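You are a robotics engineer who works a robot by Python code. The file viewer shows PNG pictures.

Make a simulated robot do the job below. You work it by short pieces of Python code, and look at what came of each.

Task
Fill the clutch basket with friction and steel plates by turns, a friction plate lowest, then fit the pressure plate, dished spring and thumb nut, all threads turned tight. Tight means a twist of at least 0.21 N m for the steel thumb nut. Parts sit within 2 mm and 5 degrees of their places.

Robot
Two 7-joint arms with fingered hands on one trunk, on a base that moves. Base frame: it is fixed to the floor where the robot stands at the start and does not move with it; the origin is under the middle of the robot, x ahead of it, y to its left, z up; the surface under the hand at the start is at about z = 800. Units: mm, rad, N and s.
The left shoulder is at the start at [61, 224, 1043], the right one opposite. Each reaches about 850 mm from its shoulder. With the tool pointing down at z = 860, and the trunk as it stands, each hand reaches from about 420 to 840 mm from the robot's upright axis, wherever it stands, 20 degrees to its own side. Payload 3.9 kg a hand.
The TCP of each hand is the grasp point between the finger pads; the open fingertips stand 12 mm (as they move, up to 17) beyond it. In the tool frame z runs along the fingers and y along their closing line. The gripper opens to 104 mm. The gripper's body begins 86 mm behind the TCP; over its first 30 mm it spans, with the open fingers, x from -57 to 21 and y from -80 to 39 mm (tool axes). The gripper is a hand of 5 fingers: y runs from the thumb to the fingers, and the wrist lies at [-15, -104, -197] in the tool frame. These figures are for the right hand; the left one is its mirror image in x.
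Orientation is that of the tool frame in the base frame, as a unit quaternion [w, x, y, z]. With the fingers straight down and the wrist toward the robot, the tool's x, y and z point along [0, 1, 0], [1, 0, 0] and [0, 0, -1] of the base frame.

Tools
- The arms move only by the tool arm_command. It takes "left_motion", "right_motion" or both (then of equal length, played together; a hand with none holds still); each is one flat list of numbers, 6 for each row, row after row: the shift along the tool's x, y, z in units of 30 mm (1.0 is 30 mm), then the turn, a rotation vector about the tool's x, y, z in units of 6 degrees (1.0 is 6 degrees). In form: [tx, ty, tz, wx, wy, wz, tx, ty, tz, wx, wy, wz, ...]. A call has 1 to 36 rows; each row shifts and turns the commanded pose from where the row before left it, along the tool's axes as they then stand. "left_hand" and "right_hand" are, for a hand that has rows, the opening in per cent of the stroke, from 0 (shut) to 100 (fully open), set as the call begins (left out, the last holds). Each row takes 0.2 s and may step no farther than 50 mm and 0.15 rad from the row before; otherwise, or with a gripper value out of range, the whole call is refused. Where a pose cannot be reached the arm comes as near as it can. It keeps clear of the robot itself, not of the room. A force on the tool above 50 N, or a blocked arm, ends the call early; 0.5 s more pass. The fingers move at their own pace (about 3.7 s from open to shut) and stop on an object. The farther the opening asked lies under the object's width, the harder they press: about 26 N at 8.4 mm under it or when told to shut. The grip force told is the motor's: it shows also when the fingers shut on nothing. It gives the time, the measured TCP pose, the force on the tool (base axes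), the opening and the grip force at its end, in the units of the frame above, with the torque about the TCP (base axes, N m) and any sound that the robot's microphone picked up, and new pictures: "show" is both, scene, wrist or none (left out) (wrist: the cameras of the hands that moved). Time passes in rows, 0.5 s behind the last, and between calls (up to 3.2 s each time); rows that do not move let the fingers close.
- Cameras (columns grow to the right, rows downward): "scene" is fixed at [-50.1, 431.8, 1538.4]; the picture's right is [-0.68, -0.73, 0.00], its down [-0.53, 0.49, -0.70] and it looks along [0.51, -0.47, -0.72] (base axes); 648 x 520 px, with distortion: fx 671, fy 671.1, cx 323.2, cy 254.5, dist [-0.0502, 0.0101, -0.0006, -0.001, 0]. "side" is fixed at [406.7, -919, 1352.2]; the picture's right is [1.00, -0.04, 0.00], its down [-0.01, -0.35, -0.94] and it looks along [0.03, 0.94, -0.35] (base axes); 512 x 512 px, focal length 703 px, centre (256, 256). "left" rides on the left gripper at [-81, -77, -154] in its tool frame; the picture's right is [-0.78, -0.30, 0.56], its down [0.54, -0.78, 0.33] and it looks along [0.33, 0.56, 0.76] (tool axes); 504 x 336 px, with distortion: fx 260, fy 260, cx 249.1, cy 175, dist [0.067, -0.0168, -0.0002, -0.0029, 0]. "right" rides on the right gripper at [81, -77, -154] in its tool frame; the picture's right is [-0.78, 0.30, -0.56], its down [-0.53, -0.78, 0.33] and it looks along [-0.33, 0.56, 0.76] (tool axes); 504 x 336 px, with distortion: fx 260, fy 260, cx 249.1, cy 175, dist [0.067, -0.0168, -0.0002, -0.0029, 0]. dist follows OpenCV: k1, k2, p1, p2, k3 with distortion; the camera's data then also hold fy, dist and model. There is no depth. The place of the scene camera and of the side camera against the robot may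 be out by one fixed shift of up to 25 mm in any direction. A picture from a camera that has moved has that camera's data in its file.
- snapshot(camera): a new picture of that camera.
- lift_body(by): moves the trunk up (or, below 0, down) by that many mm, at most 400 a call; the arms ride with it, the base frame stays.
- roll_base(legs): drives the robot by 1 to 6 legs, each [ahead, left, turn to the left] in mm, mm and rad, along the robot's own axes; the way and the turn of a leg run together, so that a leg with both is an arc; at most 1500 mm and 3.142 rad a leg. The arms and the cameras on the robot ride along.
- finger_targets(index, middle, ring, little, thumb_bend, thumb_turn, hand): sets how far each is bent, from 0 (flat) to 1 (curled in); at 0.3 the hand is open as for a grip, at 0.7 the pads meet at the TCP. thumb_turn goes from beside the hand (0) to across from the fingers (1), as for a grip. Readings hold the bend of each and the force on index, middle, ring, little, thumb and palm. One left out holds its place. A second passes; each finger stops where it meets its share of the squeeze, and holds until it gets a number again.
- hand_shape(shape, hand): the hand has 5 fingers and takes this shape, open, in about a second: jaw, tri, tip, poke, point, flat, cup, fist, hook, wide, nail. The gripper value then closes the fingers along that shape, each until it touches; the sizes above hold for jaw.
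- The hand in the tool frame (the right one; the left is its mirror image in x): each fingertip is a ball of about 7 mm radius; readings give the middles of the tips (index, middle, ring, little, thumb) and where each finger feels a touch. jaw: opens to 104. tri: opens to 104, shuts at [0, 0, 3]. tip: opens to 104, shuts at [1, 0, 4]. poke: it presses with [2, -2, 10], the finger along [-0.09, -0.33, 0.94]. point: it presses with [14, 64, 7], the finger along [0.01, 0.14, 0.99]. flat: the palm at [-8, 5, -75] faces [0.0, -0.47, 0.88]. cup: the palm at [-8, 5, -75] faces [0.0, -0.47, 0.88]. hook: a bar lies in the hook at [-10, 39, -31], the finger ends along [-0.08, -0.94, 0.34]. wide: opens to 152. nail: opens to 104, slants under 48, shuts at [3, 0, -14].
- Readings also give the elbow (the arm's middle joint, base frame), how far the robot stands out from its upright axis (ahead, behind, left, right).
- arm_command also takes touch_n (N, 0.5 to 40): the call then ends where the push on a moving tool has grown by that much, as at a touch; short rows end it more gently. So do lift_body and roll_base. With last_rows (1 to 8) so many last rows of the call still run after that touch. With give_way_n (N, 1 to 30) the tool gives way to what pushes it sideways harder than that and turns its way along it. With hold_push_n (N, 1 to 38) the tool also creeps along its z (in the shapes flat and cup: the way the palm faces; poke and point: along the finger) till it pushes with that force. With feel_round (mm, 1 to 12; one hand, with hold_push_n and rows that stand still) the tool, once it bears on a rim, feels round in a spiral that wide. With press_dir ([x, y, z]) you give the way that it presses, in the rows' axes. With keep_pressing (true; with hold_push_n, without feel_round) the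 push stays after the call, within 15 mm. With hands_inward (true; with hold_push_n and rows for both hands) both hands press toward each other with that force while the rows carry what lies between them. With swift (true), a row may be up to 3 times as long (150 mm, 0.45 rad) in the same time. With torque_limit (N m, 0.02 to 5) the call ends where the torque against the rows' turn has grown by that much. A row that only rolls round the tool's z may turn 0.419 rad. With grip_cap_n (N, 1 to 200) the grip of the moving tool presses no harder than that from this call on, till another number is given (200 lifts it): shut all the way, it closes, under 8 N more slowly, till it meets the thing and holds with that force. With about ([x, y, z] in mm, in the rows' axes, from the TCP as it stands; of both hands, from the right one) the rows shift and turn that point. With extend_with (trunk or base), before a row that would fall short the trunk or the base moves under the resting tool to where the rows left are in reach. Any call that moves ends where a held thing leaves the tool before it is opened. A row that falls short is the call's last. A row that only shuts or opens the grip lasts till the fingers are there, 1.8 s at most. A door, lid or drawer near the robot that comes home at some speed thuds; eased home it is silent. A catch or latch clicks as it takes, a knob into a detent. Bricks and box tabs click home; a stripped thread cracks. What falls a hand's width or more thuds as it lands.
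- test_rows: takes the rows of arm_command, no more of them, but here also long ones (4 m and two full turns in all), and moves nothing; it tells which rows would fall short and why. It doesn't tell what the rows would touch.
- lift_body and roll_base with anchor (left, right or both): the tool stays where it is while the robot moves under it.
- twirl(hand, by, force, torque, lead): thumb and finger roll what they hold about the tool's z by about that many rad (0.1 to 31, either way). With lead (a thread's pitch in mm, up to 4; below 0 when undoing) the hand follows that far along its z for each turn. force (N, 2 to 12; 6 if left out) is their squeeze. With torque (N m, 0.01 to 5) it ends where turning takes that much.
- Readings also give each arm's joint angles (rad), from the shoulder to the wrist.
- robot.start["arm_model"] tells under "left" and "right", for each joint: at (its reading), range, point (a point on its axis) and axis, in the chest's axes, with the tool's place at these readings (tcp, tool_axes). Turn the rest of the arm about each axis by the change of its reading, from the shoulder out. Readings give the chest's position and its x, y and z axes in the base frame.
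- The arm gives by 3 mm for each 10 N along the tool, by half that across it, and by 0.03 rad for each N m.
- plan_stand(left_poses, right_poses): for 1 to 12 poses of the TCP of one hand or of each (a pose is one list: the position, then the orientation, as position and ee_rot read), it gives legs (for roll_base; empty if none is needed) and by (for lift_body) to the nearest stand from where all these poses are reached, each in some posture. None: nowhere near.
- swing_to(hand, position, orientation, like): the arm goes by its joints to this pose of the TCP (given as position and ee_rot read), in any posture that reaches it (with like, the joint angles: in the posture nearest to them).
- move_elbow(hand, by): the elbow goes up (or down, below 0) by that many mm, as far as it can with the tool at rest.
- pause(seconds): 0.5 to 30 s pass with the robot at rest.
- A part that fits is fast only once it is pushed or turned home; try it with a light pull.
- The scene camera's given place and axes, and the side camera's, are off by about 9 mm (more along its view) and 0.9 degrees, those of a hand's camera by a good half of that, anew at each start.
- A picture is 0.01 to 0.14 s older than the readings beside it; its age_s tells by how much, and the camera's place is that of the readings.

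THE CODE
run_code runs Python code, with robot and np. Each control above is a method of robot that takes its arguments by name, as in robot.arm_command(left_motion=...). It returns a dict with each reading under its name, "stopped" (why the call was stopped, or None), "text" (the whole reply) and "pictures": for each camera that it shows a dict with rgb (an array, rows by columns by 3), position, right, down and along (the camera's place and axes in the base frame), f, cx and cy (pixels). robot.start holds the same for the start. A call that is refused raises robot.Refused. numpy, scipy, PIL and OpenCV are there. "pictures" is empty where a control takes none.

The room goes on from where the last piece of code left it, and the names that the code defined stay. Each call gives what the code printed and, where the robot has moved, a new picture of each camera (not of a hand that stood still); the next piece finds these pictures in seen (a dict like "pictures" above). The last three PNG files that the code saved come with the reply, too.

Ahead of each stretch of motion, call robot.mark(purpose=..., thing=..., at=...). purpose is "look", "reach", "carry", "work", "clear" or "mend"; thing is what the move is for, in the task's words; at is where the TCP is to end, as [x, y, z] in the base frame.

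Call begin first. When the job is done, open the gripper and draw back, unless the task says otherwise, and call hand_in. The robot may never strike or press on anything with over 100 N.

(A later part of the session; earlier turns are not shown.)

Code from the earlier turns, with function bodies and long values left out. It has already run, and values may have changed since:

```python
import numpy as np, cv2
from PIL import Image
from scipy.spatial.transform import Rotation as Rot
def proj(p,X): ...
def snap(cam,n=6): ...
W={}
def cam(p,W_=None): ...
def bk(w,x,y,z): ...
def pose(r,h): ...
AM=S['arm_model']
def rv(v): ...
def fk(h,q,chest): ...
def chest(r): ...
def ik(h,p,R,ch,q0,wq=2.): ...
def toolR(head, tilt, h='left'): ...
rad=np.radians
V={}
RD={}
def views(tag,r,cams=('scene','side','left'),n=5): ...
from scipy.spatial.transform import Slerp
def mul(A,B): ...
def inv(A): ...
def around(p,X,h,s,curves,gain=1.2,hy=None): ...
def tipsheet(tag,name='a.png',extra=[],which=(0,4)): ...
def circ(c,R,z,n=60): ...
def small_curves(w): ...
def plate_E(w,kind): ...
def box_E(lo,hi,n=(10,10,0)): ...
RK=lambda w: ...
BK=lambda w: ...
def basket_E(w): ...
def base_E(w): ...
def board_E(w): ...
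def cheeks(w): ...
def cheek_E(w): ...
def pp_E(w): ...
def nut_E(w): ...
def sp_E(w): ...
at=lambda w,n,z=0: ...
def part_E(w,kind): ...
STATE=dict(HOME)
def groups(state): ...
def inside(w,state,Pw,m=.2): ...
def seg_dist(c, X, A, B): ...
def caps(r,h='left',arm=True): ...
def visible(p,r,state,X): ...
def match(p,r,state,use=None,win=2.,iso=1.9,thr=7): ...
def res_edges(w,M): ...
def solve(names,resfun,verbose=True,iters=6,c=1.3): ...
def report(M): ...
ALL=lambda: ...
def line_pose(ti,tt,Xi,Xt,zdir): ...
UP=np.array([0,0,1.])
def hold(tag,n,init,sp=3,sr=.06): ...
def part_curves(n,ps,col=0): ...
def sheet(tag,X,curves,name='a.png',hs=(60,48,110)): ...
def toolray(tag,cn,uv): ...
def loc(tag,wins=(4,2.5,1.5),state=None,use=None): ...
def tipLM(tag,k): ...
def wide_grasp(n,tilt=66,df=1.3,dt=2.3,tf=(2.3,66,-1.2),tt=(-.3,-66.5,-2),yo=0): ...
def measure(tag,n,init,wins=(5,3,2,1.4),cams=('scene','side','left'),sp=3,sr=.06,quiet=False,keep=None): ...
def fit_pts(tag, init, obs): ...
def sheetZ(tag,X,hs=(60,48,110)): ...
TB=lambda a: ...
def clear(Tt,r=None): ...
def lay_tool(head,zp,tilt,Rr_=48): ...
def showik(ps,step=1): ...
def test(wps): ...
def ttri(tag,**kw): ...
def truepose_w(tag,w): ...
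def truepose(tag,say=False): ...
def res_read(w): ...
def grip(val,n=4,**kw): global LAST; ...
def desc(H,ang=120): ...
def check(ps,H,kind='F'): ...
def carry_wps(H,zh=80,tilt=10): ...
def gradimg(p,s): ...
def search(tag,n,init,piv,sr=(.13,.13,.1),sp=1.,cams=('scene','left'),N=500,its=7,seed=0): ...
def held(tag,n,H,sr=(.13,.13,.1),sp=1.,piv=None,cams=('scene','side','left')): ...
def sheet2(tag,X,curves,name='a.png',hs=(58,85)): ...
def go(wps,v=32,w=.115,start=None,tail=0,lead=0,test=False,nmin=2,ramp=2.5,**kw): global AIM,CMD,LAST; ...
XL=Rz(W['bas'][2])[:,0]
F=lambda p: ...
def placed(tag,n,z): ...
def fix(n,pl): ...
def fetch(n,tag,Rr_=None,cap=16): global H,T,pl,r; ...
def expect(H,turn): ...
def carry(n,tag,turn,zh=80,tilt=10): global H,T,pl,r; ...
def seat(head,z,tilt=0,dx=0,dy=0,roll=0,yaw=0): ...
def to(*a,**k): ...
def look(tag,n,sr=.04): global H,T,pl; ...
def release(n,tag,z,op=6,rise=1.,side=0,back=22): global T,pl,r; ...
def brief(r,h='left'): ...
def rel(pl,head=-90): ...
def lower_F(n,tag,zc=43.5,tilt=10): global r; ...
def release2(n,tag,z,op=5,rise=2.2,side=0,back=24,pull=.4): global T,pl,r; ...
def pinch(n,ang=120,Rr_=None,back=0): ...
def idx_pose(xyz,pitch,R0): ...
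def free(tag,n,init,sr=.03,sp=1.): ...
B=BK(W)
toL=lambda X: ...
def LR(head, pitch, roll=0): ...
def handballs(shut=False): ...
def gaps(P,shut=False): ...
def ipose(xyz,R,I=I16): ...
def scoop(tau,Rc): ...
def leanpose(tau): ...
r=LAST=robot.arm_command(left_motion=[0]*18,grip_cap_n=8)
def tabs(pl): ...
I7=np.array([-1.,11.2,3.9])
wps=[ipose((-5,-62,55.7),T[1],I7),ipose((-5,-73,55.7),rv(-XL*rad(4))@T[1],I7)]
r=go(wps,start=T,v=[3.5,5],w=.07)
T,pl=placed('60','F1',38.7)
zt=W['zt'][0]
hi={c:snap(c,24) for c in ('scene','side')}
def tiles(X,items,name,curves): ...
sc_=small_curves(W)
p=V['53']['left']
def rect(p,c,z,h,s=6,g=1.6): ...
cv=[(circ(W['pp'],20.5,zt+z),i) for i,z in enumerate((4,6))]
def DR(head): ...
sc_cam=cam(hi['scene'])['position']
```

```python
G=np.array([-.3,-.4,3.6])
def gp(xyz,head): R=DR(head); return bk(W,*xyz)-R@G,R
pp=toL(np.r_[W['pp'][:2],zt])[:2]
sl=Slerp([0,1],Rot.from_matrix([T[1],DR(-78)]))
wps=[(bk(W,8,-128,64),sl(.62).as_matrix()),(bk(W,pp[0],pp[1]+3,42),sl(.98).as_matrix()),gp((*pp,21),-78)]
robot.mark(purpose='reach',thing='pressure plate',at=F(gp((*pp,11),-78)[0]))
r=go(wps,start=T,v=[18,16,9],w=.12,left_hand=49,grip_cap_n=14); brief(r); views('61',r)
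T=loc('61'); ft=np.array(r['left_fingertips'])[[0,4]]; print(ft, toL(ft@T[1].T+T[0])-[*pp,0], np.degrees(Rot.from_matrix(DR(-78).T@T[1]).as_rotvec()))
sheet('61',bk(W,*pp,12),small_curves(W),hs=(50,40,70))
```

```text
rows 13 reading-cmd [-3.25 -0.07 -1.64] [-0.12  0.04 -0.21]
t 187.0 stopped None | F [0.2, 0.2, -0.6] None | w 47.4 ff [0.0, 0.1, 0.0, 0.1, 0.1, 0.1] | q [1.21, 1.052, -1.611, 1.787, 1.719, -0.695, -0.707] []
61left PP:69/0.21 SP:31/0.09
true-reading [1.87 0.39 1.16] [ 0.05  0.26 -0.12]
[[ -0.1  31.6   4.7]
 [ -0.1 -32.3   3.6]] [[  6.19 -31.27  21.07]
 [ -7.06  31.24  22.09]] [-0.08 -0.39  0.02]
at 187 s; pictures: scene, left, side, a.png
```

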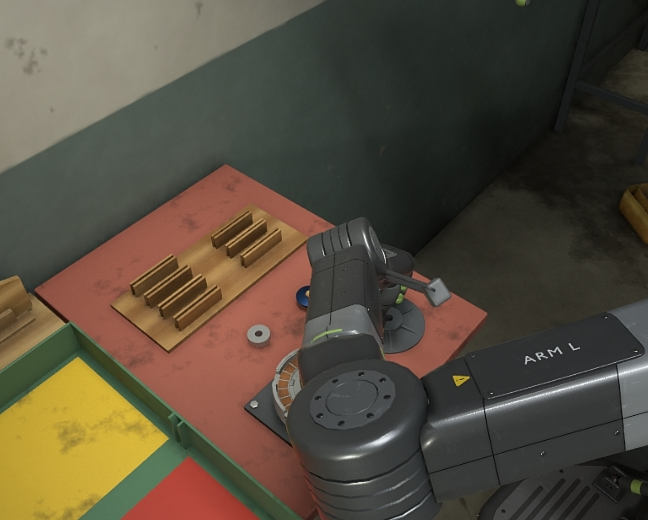

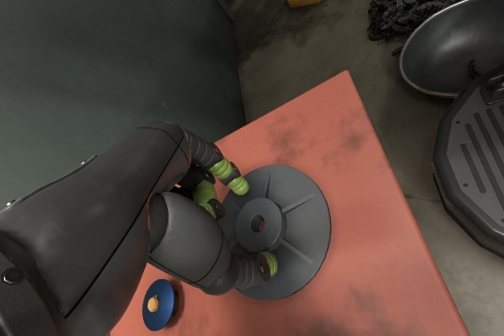

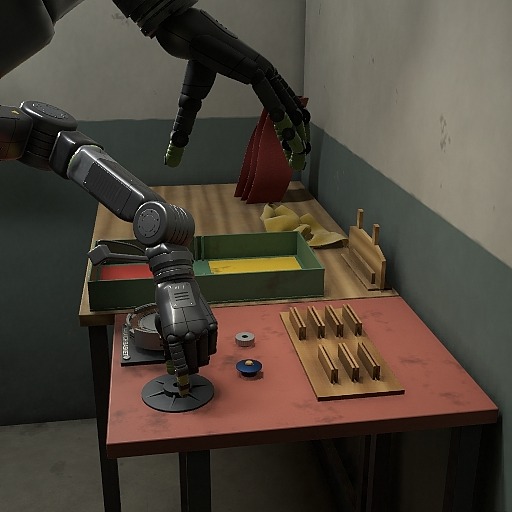

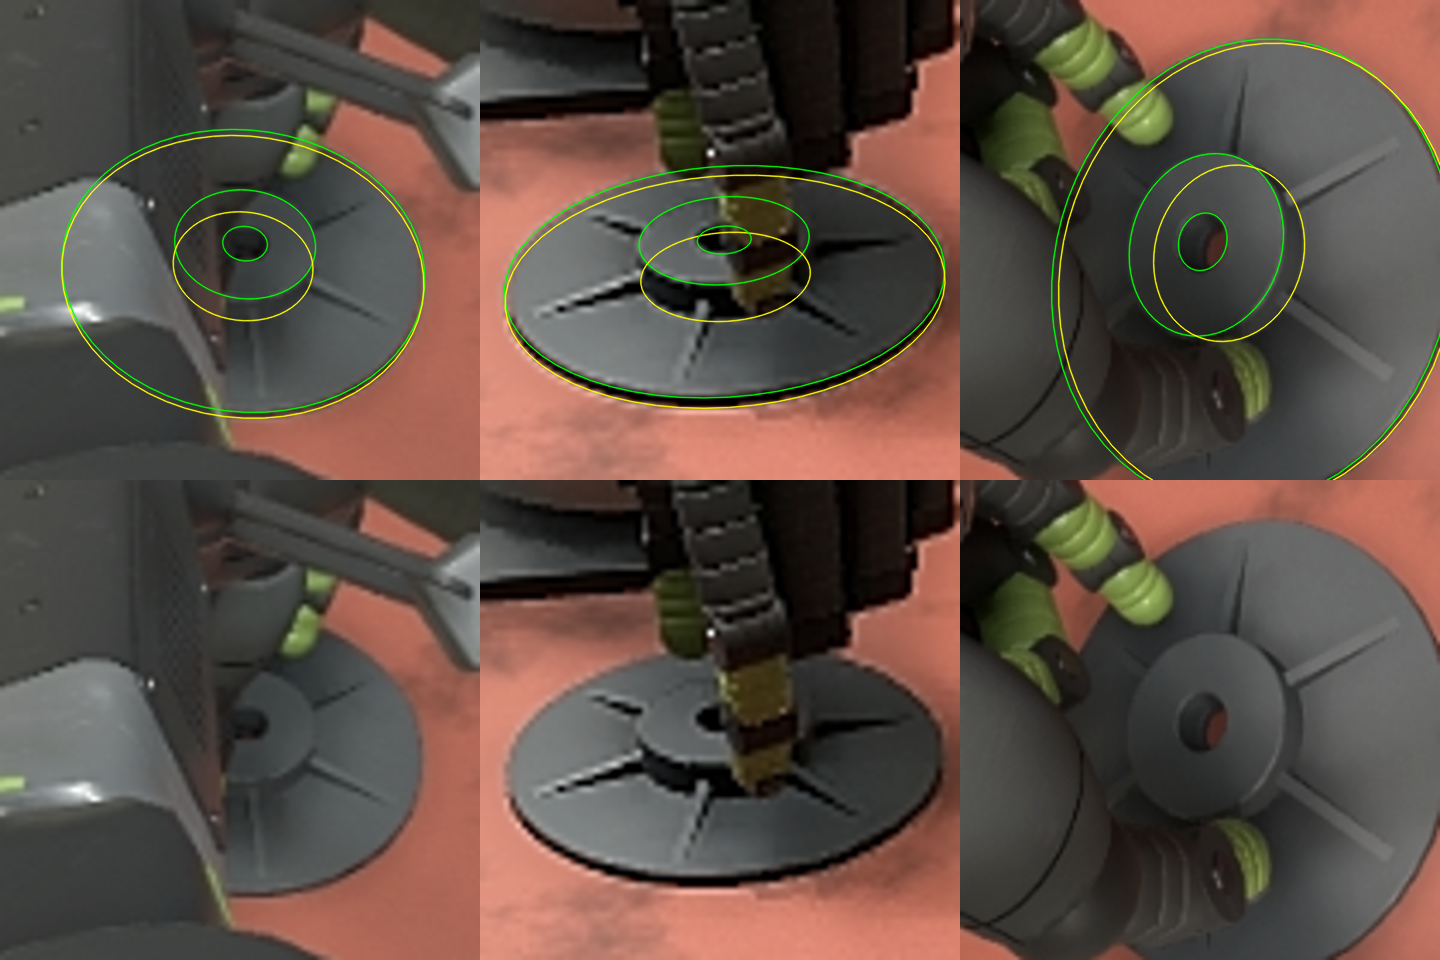

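```python
r=go([gp((*pp,13),-78),gp((*pp,9.5),-78)],start=T,v=[4,1.6],touch_n=2.5); brief(r); print(r['left_touch'] if 'left_touch' in r else '')
r=grip(0,2); brief(r); views('62',r); print(r['left_fingertips'],r.get('left_touch'))
T=loc('62'); ft=np.array(r['left_fingertips'])[[0,4]]; print(toL(ft@T[1].T+T[0])-[*pp,0])
sheet('62',bk(W,*pp,12),small_curves(W),hs=(50,40,70))
```

```text
rows 7 reading-cmd [-1.53  2.03  2.28] [-0.26  0.04 -0.35]
t 188.7 stopped stopped in row 6 (left hand): the force on the tool changed by as much as was asked; the commanded pose now lies on the row's line, as far along as the tool got | F [0.3, 0.2, 1.1] None | w 49.9 ff [0.9, 0.0, 0.0, 0.0, 0.0, 0.0] | q [1.194, 1.04, -1.611, 1.766, 1.71, -0.682, -0.721] []
[[-2.9, 34.9, 11.5], None, None, None, None]
t 190.4 stopped None | F [1.3, 0.5, 1.3] [0.36, 0.2, 1.06] | w 35.5 ff [7.0, 0.0, 0.0, 0.0, 4.9, 0.1] | q [1.194, 1.04, -1.611, 1.768, 1.71, -0.681, -0.719] []
[[-0.3, 23.4, 4.5], [8.2, -2.7, -55.0], [25.7, -7.4, -63.0], [37.1, -5.8, -67.9], [0.5, -26.8, 2.6]] [[-2.3, 21.2, 5.8], None, None, None, [-2.7, -21.3, 3.1]]
62left PP:68/0.20 SP:28/0.08
true-reading [ 2.91 -1.12  0.83] [-0.07  0.47  0.17]
[[  7.98 -22.99  12.33]
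 [ -2.    26.21  14.16]]
at 190 s; pictures: scene, left, side, a.png
```

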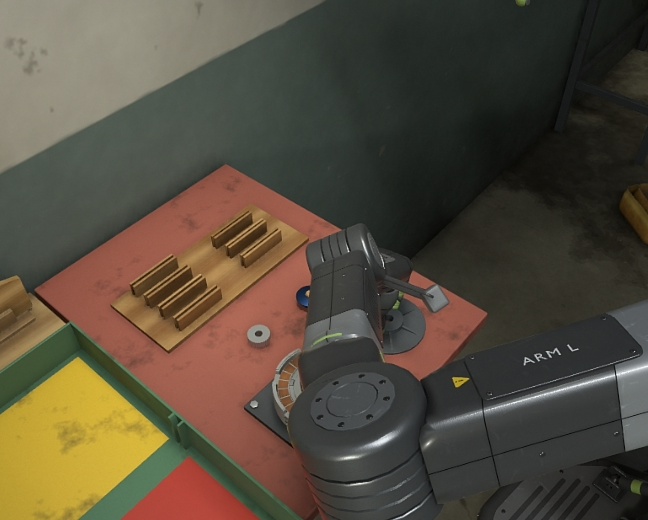

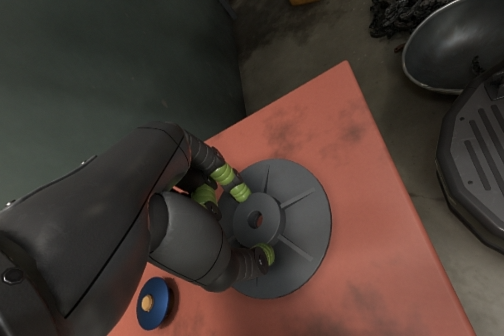

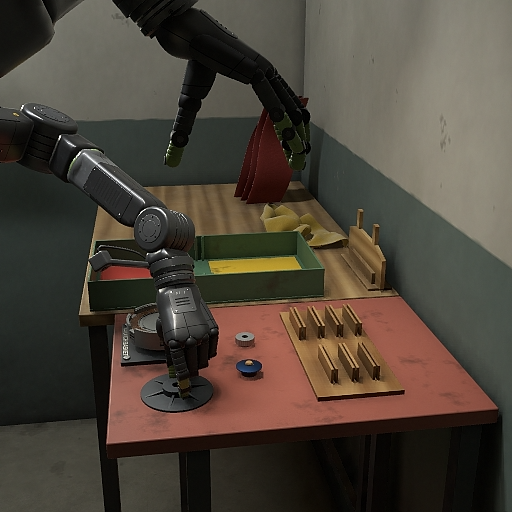

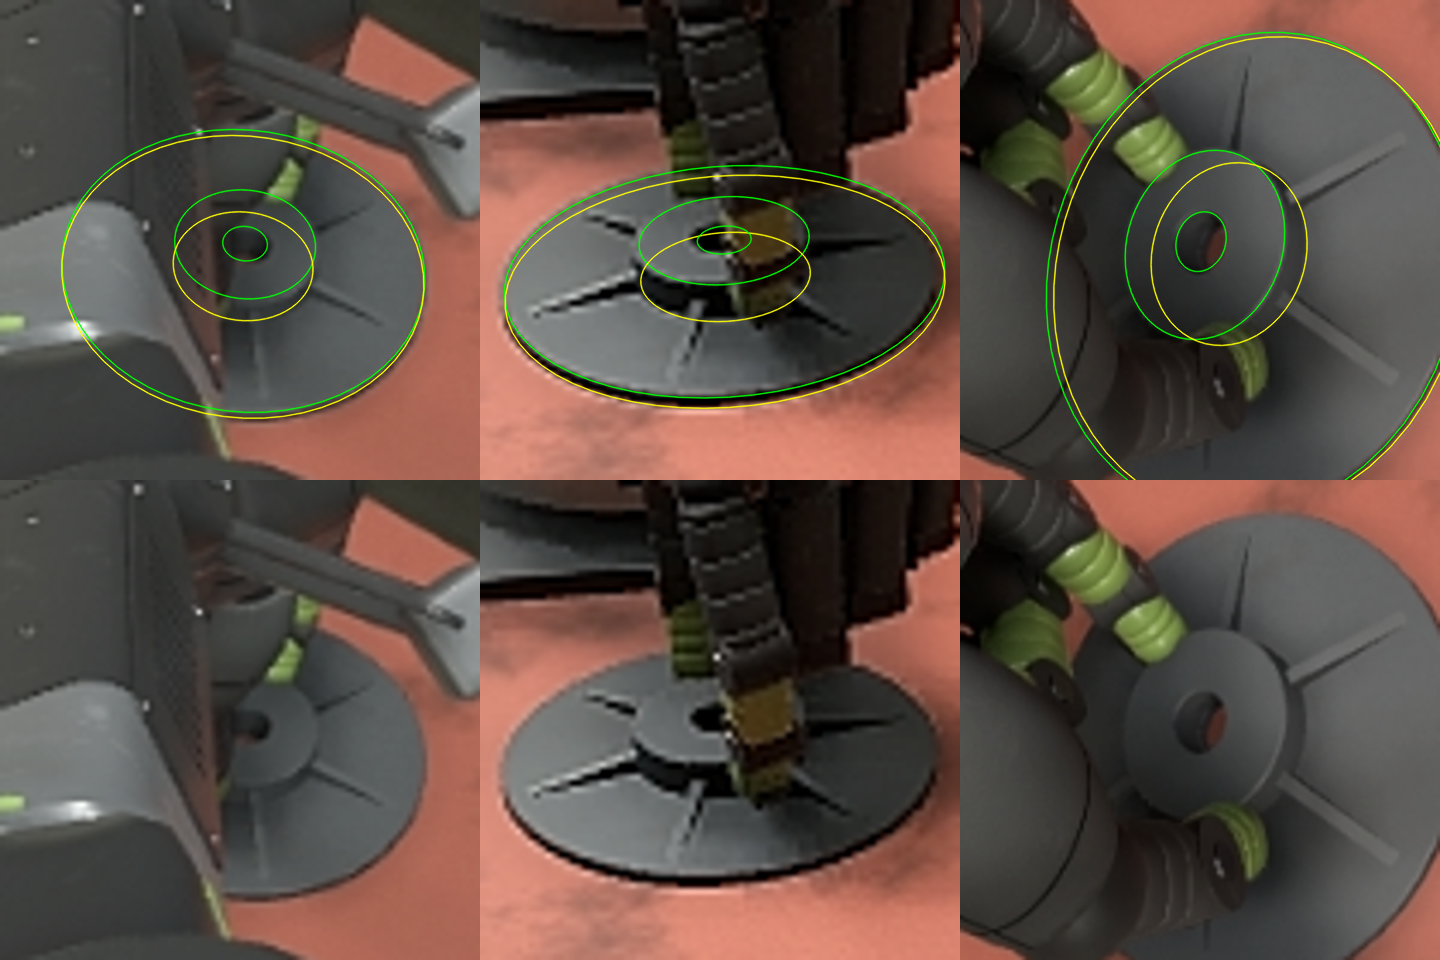

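```python
print(LAST['text'][:700])
PP0=STATE['PP'](W)
keep={'vp_62left':W['vp_61left'].copy(),'vr_62left':W['vr_61left'].copy()}
pl=measure('62','PP',PP0,keep=keep,wins=(3,2,1.4,1.2),sp=2,sr=.01); T=truepose('62',True); H=mul(inv(T),pl)
def descv(H,r_=None):
    r_=r_ or LAST; ax=-H[1][:,2]
    print('origin in tool',H[0],'axis lean (deg x,y)',np.degrees(ax[:2]))
    Q=(np.array(r_['left_fingertips'])[[0,4]]-H[0]); h=Q@H[1][:,2]; rad_=Q-np.outer(h,H[1][:,2]); print('tips: height',h,'radial vec',rad_[:,:2].round(1).tolist())
def relv(pl):
    c=toL(pl[0]); ax=B[1].T@pl[1][:,2]; print('part at',c,'lean',np.degrees(ax[:2])); return np.r_[c,np.degrees(ax[:2])]
descv(H); relv(pl); print(pp)
tipsheet('62','b.png',extra=part_curves('PP',pl,3))
```

```text
clock: 190.4
left_position: [332.5, -17.2, 815.4]
left_ee_rot: [0.001, 0.986, 0.167, 0.003]
left_wrist_force: [1.3, 0.5, 1.3]
left_mean force: [0.36, 0.2, 1.06]
left_ft_torque: [-0.03, 0.01, 0.0]
left_gripper_width: 35.5
left_finger_force: 6.3
left_shape: tip
left_bend: [0.56, 0.98, 1.0, 1.0, 0.56, 1.0]
left_finger forces: [7.0, 0.0, 0.0, 0.0, 4.9, 0.1]
left_fingertips: [[-0.3, 23.4, 4.5], [8.2, -2.7, -55.0], [25.7, -7.4, -63.0], [37.1, -5.8, -67.9], [0.5, -26.8, 2.6]]
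left_touch: [[-2.3, 21.2, 5.8], -, -, -, [-2.7, -21.3, 3.1]]
left_joint angles: [1.194, 1.04, -1.611, 1.768, 1.71, -0.681, -0.719]
left_elbow: [92.5, 268.4, 1120.4]
right_position: [413.5, -241.8, 1197.7]
right_ee_rot: [0.0, 0
h62PP [-1.2633, 0.1128, 0.1215, -0.0018, -0.0058, 0.0] +- [0.1002, 0.2537, 0.1809, 0.0031, 0.003, 0.01]
scene PP:4/0.11
side PP:61/0.21
62left PP:67/0.21 SP:28/0.11
true-reading [ 1.55 -1.06  1.16] [0.11 0.25 0.05]
origin in tool [-3.1  -0.77 17.  ] axis lean (deg x,y) [0.15 0.22]
tips: height [12.4  14.49] radial vec [[2.8, 24.2], [3.6, -26.0]]
part at [  12.84 -159.5     0.12] lean [-0.31  0.15]
[  14.08 -159.76]
0 scene (378, 292, 408, 322)
0 side (166, 377, 196, 407)
0 left (215, 165, 275, 225)
4 scene (363, 315, 393, 345)
4 side (158, 359, 188, 389)
4 left (233, 225, 293, 285)
at 190 s; pictures: b.png
```

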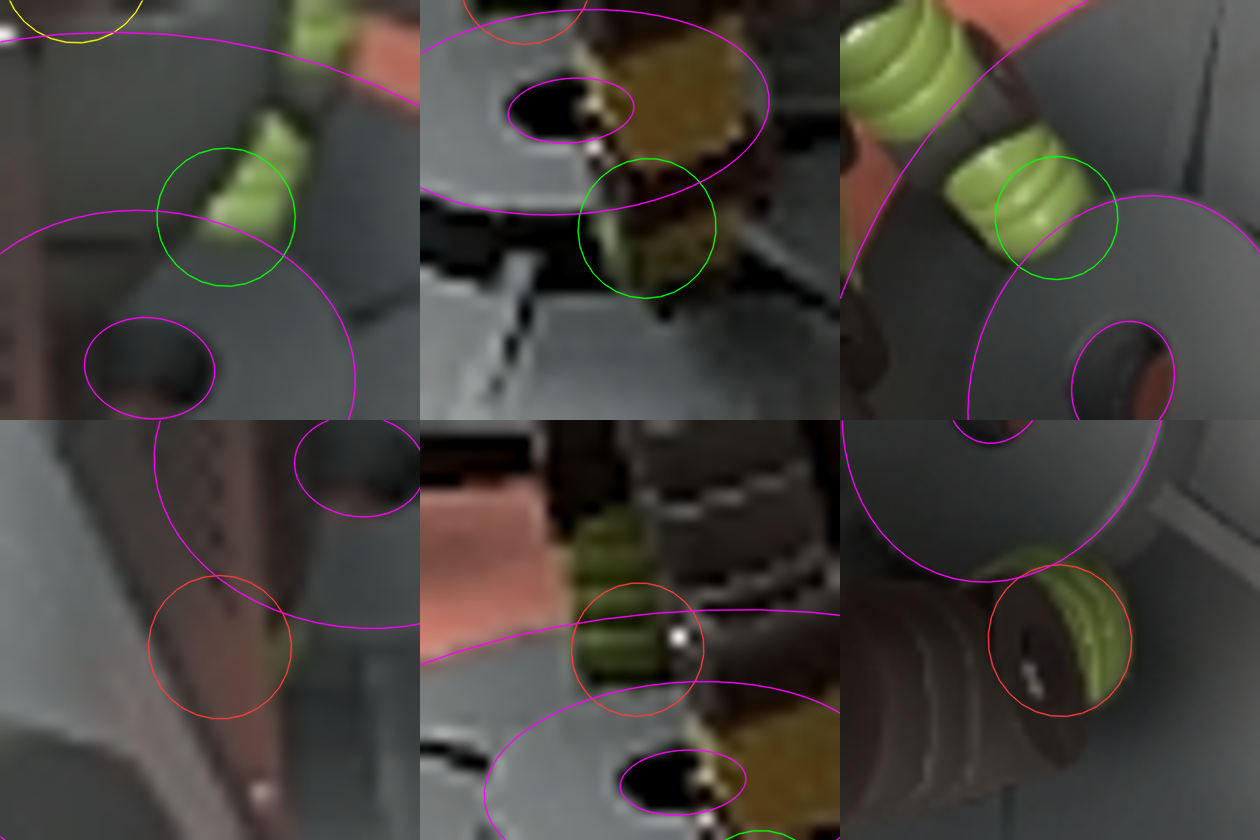

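```python
fix('PP',(np.r_[pl[0][:2],zt],np.eye(3))); pp=toL(pl[0])[:2]
def gp2(xyz,head,tx=-1.8,G=np.array([-.2,-.8,3.6])): R=DR(head)@rv([rad(tx),0,0]); return bk(W,*xyz)-R@G,R
robot.mark(purpose='mend',thing='pressure plate',at=F(gp2((*pp,11.5),-78)[0]))
r=go([gp2((*pp,14.2),-78),gp2((*pp,11.3),-78)],start=T,v=[1.5,1.5],lead=1,left_hand=44); brief(r); views('63',r); print(r['left_fingertips'],r.get('left_touch'))
keep={'vp_63left':W['vp_62left'].copy(),'vr_63left':W['vr_62left'].copy()}
pl=measure('63','PP',STATE['PP'](W),keep=keep,wins=(3,2,1.4,1.2),sp=1,sr=.01); T=truepose('63',True); H=mul(inv(T),pl); descv(H); relv(pl)
tipsheet('63','b.png',extra=part_curves('PP',pl,3))
```

```text
rows 8 reading-cmd [ 0.93 -1.44  3.5 ] [ 0.22 -0.13  0.49]
t 193.0 stopped None | F [-0.3, 0.7, 7.0] None | w 46.6 ff [0.0, 0.0, 0.0, 0.0, 6.6, 0.0] | q [1.171, 1.054, -1.595, 1.768, 1.752, -0.661, -0.768] []
[[-0.5, 30.4, 3.6], [8.2, -2.7, -55.0], [24.9, -6.7, -62.8], [37.1, -5.8, -67.9], [0.3, -32.1, 3.3]] [None, None, None, None, [-3.0, -34.9, 11.8]]
h63PP [-0.0337, -0.0525, 0.0592, -0.0022, -0.0025, 0.0] +- [0.0936, 0.2447, 0.1757, 0.0031, 0.0028, 0.01]
scene PP:6/0.11
side PP:61/0.18
63left PP:71/0.21 SP:33/0.06
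true-reading [0.79 1.32 0.6 ] [-0.07  0.27 -0.13]
origin in tool [-0.71 -0.4  17.71] axis lean (deg x,y) [ 0.11 -1.71]
tips: height [15.02 13.45] radial vec [[0.2, 30.3], [1.0, -32.1]]
part at [  12.8  -159.54    0.06] lean [-0.13  0.14]
0 scene (382, 287, 412, 317)
0 side (166, 379, 196, 409)
0 left (211, 155, 271, 215)
4 scene (363, 318, 393, 348)
4 side (155, 359, 185, 389)
4 left (235, 229, 295, 289)
at 193 s; pictures: scene, left, side, b.png
```

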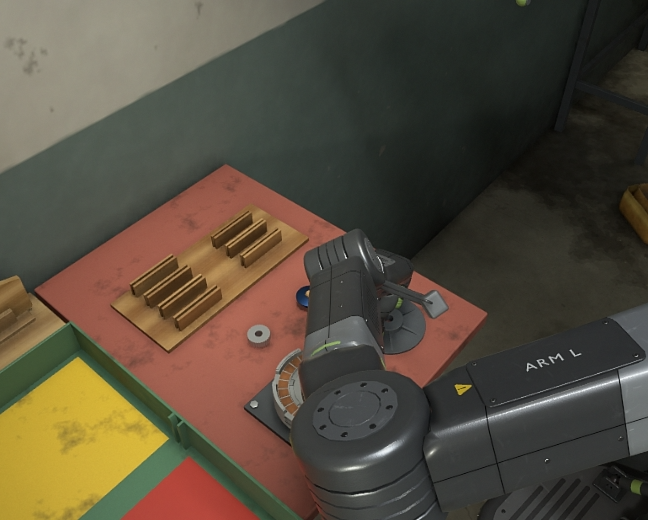

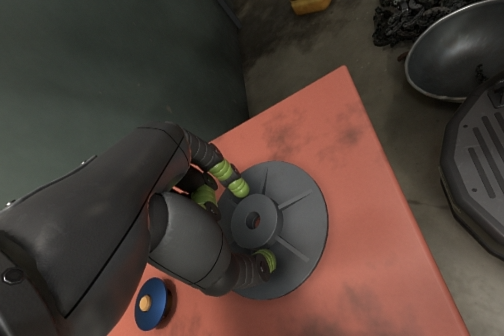

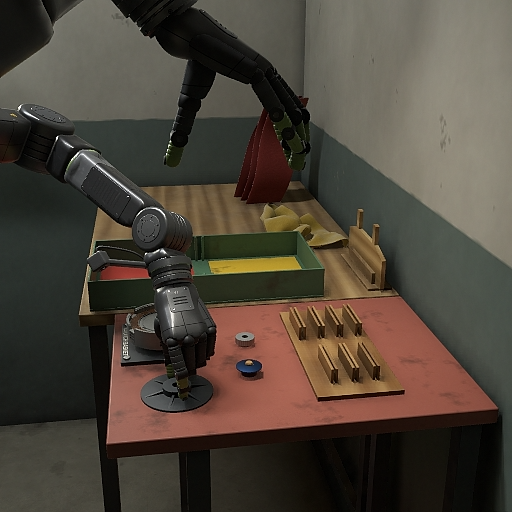

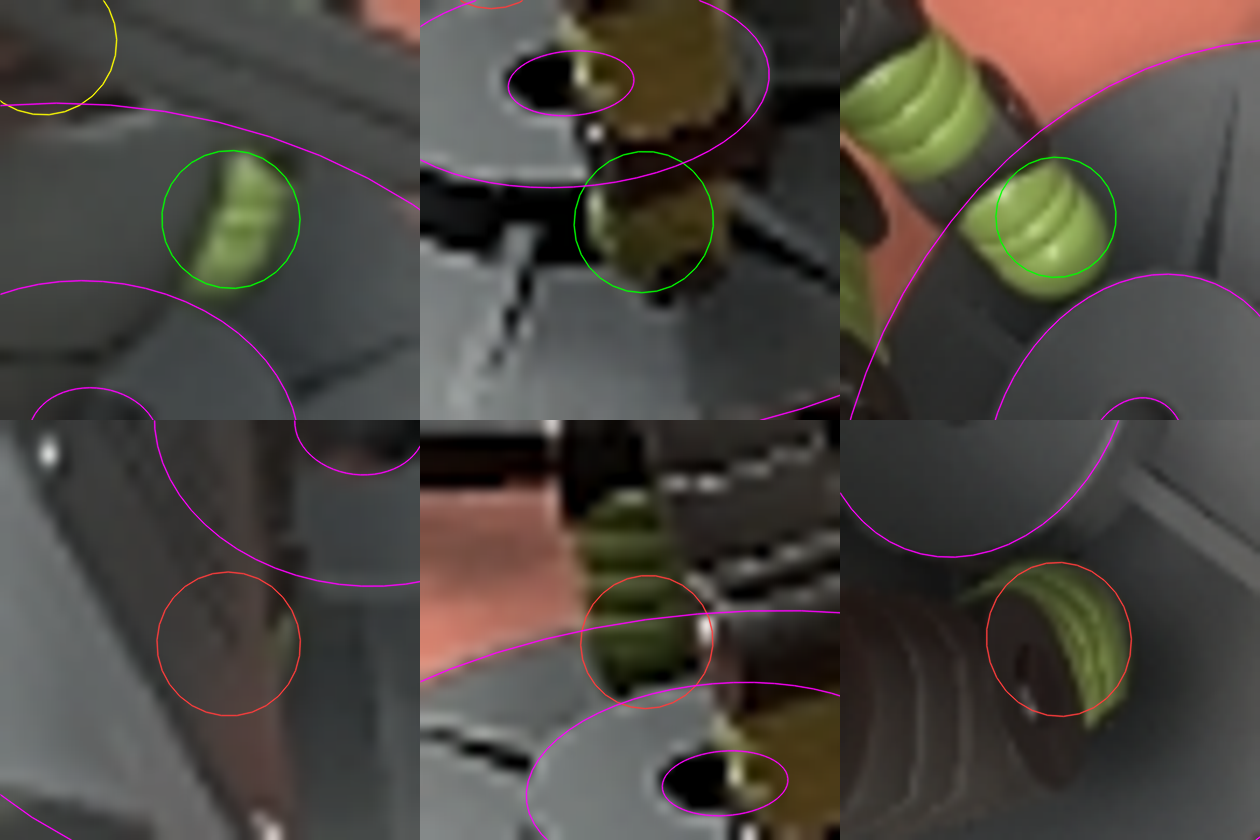

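```python
pv=np.array([0,-34.9,11.8]); R1=T[1]@rv([rad(1.6),0,0]); P1=(T[0]+T[1]@pv-R1@pv+1.0*UP,R1)
r=go([P1],start=T,v=1.5,w=.03); brief(r); print(r['left_fingertips'],r.get('left_touch'))
r=grip(0,3,hold_push_n=3); CMD=pose(r,'left'); brief(r); views('64',r); print(r['left_fingertips'],r.get('left_touch'),r['left_finger_force'])
keep={'vp_64left':W['vp_63left'].copy(),'vr_64left':W['vr_63left'].copy()}
pl=measure('64','PP',STATE['PP'](W),keep=keep,wins=(3,2,1.4,1.2),sp=2,sr=.01); T=truepose('64',True); H=mul(inv(T),pl); descv(H); relv(pl)
tipsheet('64','b.png',extra=part_curves('PP',pl,3))
```

```text
rows 2 reading-cmd [ 1.62 -0.81  4.47] [ 0.13 -0.06  0.26]
t 193.9 stopped None | F [0.5, 0.4, 6.0] None | w 45.7 ff [0.1, 0.0, 0.0, 0.0, 5.6, 0.0] | q [1.187, 1.044, -1.607, 1.772, 1.712, -0.679, -0.721] []
[[0.3, 28.7, 4.2], [8.2, -2.7, -55.0], [24.9, -6.7, -62.8], [37.1, -5.8, -67.9], [-0.7, -30.9, 2.7]] [None, None, None, None, [-5.0, -35.3, 12.2]]
t 195.6 stopped None | F [0.5, -0.3, 2.7] [0.13, 0.19, 2.84] | w 33.5 ff [12.8, 0.1, 0.0, 0.0, 14.9, 0.0] | q [1.187, 1.044, -1.607, 1.773, 1.712, -0.679, -0.721] []
[[0.0, 23.9, 4.2], [8.5, -4.5, -57.6], [24.9, -8.1, -63.6], [35.7, -8.3, -69.0], [-0.3, -25.7, 2.3]] [[-1.5, 19.8, 3.9], None, None, None, [-1.8, -23.5, 5.1]] 13.8
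h64PP [-1.0113, -0.8941, 0.0383, -0.0046, -0.0014, 0.0] +- [0.0958, 0.2553, 0.1787, 0.0031, 0.0028, 0.01]
scene PP:3/0.01
side PP:61/0.19
64left PP:66/0.20 SP:30/0.08
true-reading [ 1.04  0.11 -1.23] [-0.05  0.25  0.11]
origin in tool [-1.64 -0.67 17.1 ] axis lean (deg x,y) [ 0.09 -0.18]
tips: height [12.97 14.72] radial vec [[1.7, 24.5], [1.4, -25.1]]
part at [  11.73 -160.26    0.04] lean [-0.05  0.27]
0 scene (380, 290, 410, 320)
0 side (165, 377, 195, 407)
0 left (212, 163, 272, 223)
4 scene (366, 314, 396, 344)
4 side (156, 359, 186, 389)
4 left (231, 221, 291, 281)
at 196 s; pictures: scene, left, side, b.png
```

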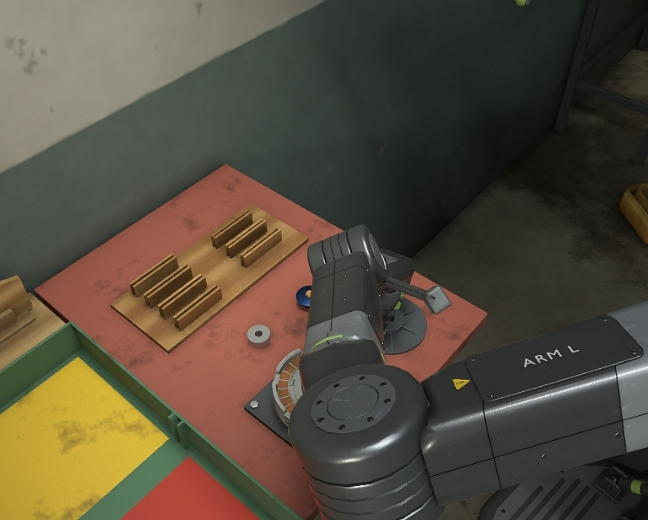

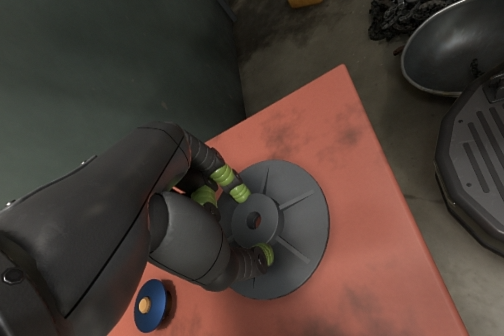

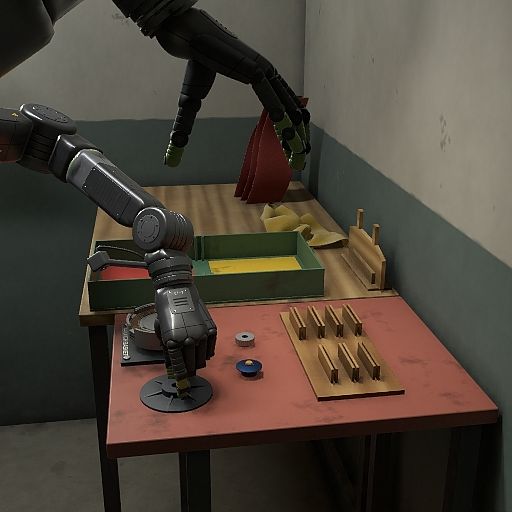

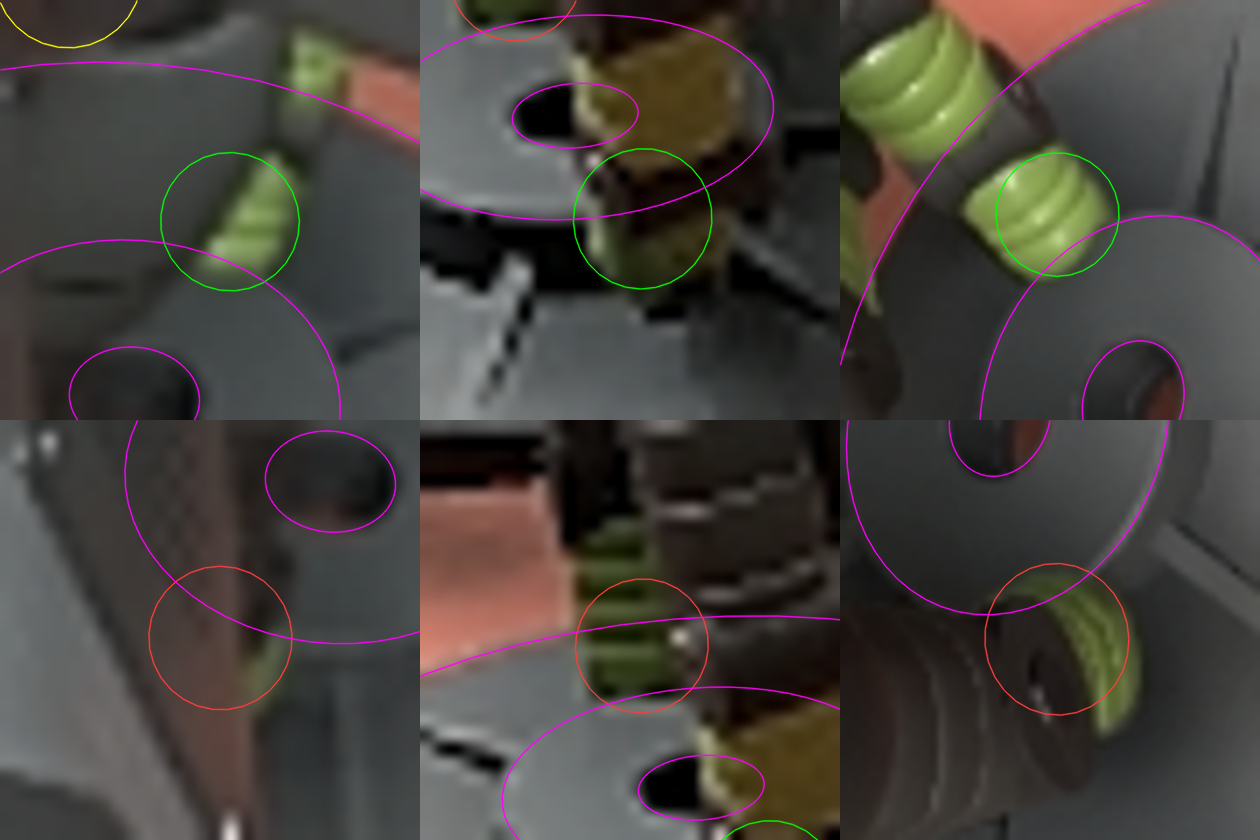

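```python
STATE.pop('PP')
robot.mark(purpose='carry',thing='pressure plate',at=F(bk(W,0,0,57)))
r=go([(T[0]+18*UP,T[1])],start=T,v=7); brief(r); views('65',r); print(r['left_fingertips'],r.get('left_touch'),r['left_finger_force'])
def lookv(tag,n,prev=None,sp=1.5,sr=.05,hs=(55,42,80),wins=(3,2,1.4,1.2)):
    global T,pl,H
    if tag not in V: brief(LAST); views(tag,LAST)
    H0=H
    T=loc(tag,state=STATE|{n:lambda w:mul(pose(RD[tag],'left'),H0)},use=[k for k in list(STATE)+['board','base','basket'] if k!=n])
    keep={k:W[k] for k in ('vp_'+tag+'left','vr_'+tag+'left')}
    pl=measure(tag,n,mul(T,H0),keep=keep,wins=wins,sp=sp,sr=sr); T=truepose(tag,True); H=mul(inv(T),pl); descv(H); e=relv(pl)
    sheet(tag,pl[0],part_curves(n,pl),hs=hs); return e
lookv('65','PP')
```

```text
rows 6 reading-cmd [ 0.38 -1.08 -1.7 ] [-0.    0.    0.11]
t 197.3 stopped None | F [-0.3, -0.8, -0.7] None | w 33.9 ff [11.9, 0.0, 0.0, 0.0, 11.9, 0.0] | q [1.211, 1.063, -1.592, 1.806, 1.709, -0.709, -0.691] []
[[1.4, 22.9, 3.6], [8.3, -1.4, -59.8], [25.3, -5.1, -66.7], [37.0, -4.5, -71.5], [-0.3, -25.7, 2.3]] [[-0.8, 18.7, 4.1], None, None, None, [-1.7, -20.4, 3.1]] 14.5
65left board:1/0.58 SP:37/0.08
true-reading [ 1.01  1.27 -1.86] [ 0.1  -0.05  0.08]
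h65PP [-2.4399, -0.4019, 0.9643, 0.0072, -0.0203, 0.0002] +- [0.1005, 0.2233, 0.1564, 0.0032, 0.003, 0.05]
scene PP:11/0.20
side PP:60/0.19
65left board:1/0.66 SP:40/0.07 PP:67/0.17
true-reading [ 0.11  1.43 -0.76] [-0.02  0.09 -0.  ]
origin in tool [-3.23 -0.66 17.24] axis lean (deg x,y) [ 1.5  -0.26]
tips: height [13.62 14.75] radial vec [[5.0, 23.5], [3.3, -25.1]]
part at [   9.62 -160.3    16.66] lean [-1.56 -0.11]
at 197 s; pictures: scene, left, side, a.png
```

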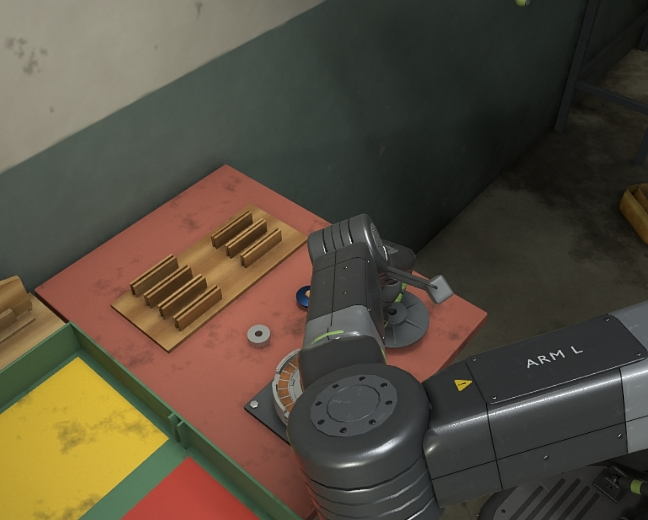

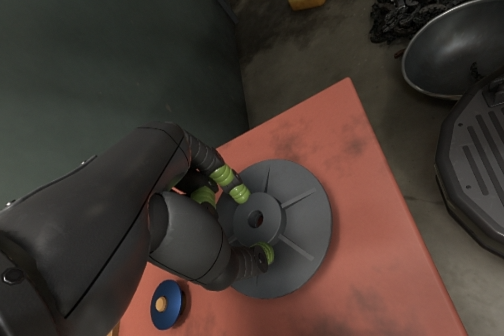

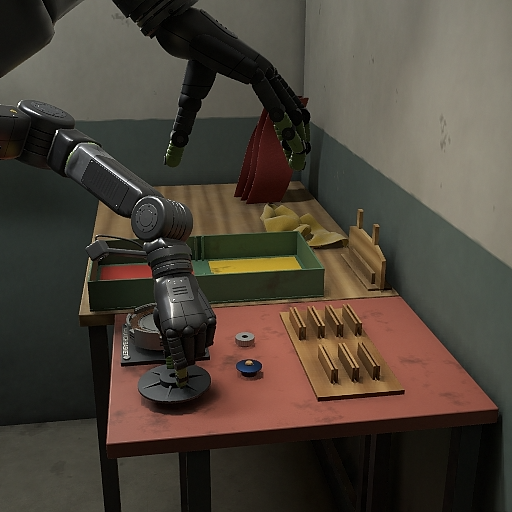

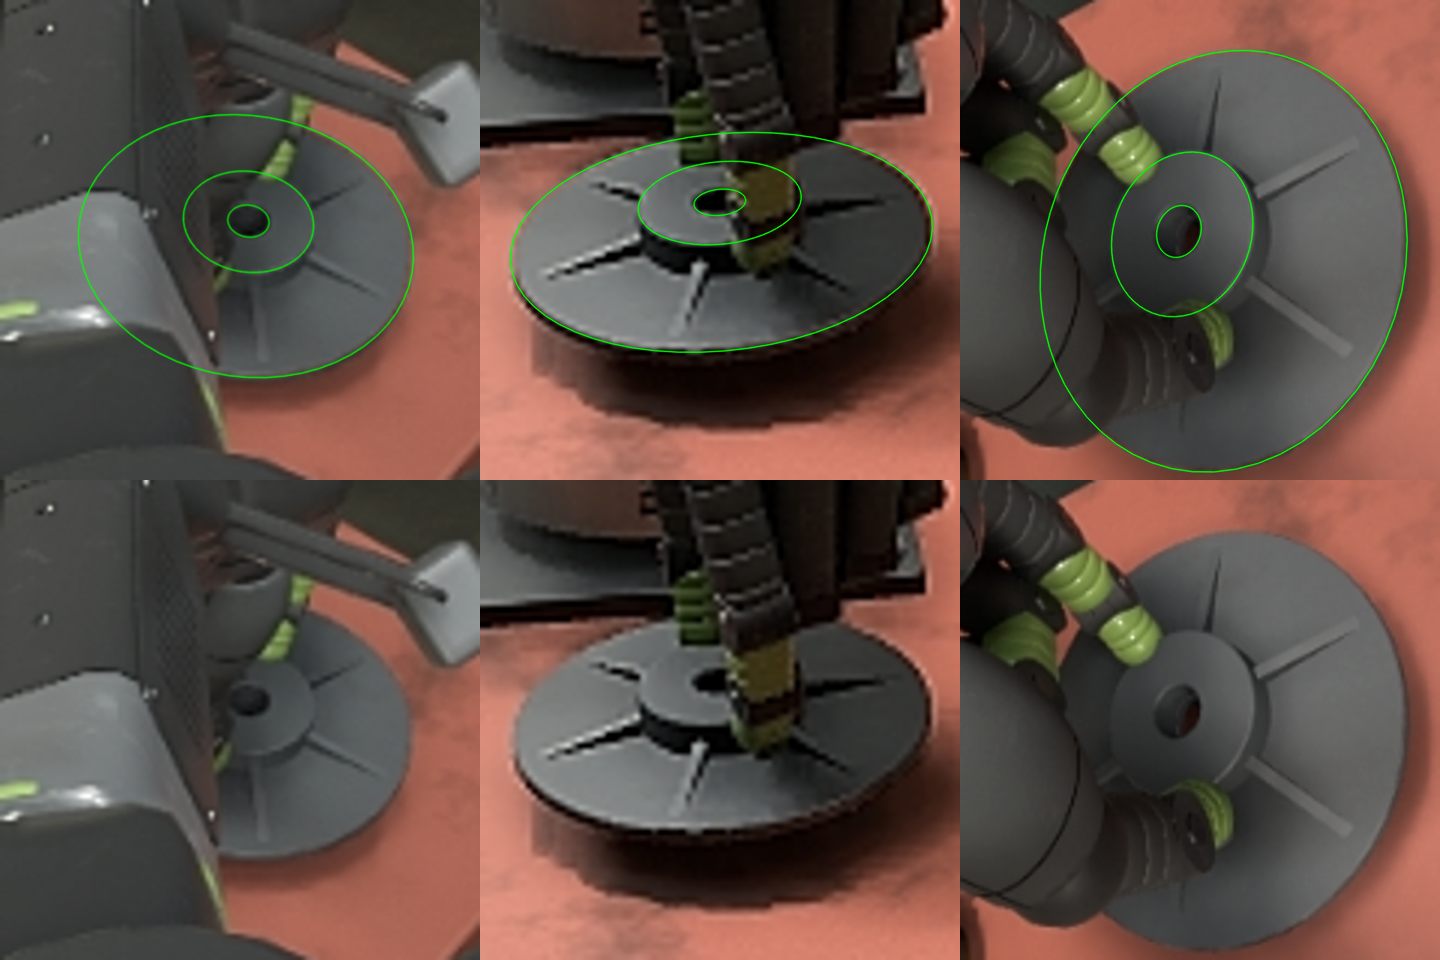

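```python
box=(210,160,300,280)
ims=[np.array(Image.fromarray(np.clip(V[t]['left']['f32']*1.9,0,255).astype(np.uint8)).crop(box).resize((540,720),Image.BICUBIC)) for t in ('62','64','65')]
for im in ims:
    im[::60]=255; im[:,::60]=255
Image.fromarray(np.hstack(ims)).save('a.png')
def shift(t1,t2,b):
    A=V[t1]['left']['f32'].mean(2).astype(np.float32); Bq=V[t2]['left']['f32'].mean(2).astype(np.float32)
    up=lambda I:cv2.resize(I,None,fx=8,fy=8,interpolation=cv2.INTER_CUBIC)
    res=cv2.matchTemplate(up(Bq[b[1]-6:b[3]+6,b[0]-6:b[2]+6]),up(A[b[1]:b[3],b[0]:b[2]]),cv2.TM_CCOEFF_NORMED); _,mx,_,l=cv2.minMaxLoc(res); return (np.array(l)-48)/8,round(mx,2)
for t1,t2 in(('62','64'),('64','65')):
    print(t1,t2,'index',shift(t1,t2,(228,180,250,198)),'thumb',shift(t1,t2,(258,250,280,272)),'hole',shift(t1,t2,(244,208,268,232)))
```

```text
62 64 index (array([-0.25,  0.75]), 0.99) thumb (array([-0.75, -0.12]), 0.97) hole (array([-1.38,  0.75]), 0.97)
64 65 index (array([-0.38,  0.12]), 0.99) thumb (array([ 0.25, -1.12]), 0.93) hole (array([ 2.5 , -0.88]), 0.93)
at 197 s; pictures: a.png
```

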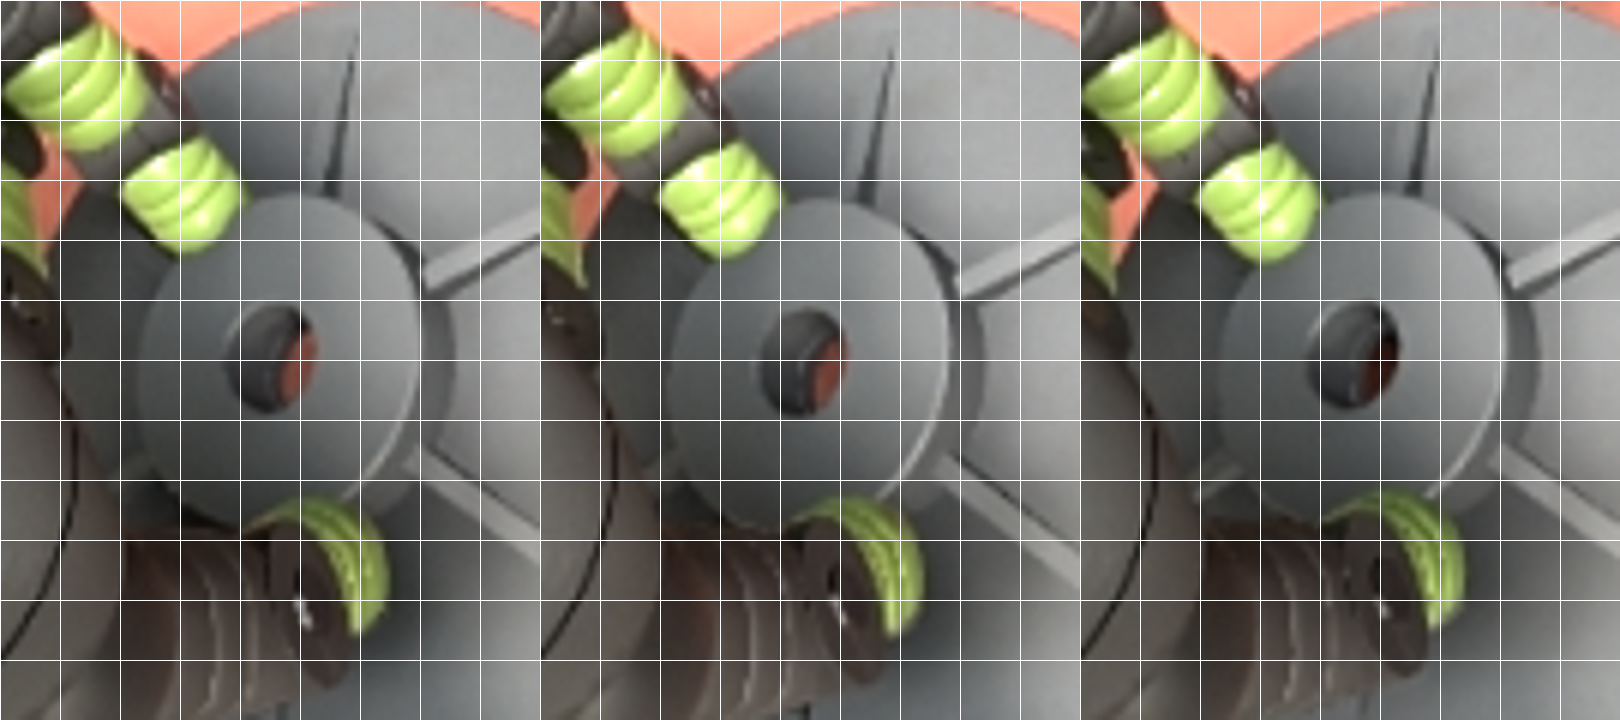

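```python
r=LAST=robot.pause(seconds=.6); brief(r); views('66',r); print(r['left_fingertips'],r.get('left_touch'),r['left_finger_force'])
t1,t2='65','66'
print(t1,t2,'index',shift(t1,t2,(228,180,250,198)),'thumb',shift(t1,t2,(258,250,280,272)),'hole',shift(t1,t2,(246,208,270,232)))
lookv('66','PP')
```

```text
t 197.9 stopped None | F [0.7, -1.1, -1.1] [0.07, 0.27, -1.14] | w 33.8 ff [11.4, 0.0, 0.0, 0.0, 11.4, 0.0] | q [1.211, 1.063, -1.592, 1.806, 1.71, -0.709, -0.693] []
[[0.0, 22.6, 4.4], [8.3, -1.4, -59.8], [25.3, -5.1, -66.7], [37.0, -4.5, -71.5], [-0.3, -25.7, 2.3]] [[-1.9, 18.3, 4.2], None, None, None, [-2.1, -20.8, 3.5]] 14.1
65 66 index (array([ 0.38, -0.12]), 0.99) thumb (array([-0.5 , -0.12]), 0.96) hole (array([ 0.38, -0.12]), 0.99)
66left board:1/0.62 SP:37/0.08
true-reading [ 1.32  1.32 -1.97] [ 0.07 -0.03  0.09]
h66PP [-1.5288, 0.1306, 1.1801, 0.0013, -0.0026, 0.0001] +- [0.1001, 0.2256, 0.1586, 0.0034, 0.003, 0.05]
scene PP:10/0.20
side PP:57/0.17
66left board:1/0.60 SP:40/0.11 PP:64/0.22
true-reading [ 0.02  1.52 -0.66] [-0.01  0.09 -0.02]
origin in tool [-3.43 -0.68 17.38] axis lean (deg x,y) [ 1.81 -0.32]
tips: height [12.99 14.83] radial vec [[3.8, 23.2], [3.6, -25.1]]
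part at [   9.46 -160.14   16.52] lean [-1.86 -0.24]
at 198 s; pictures: scene, side, a.png
```

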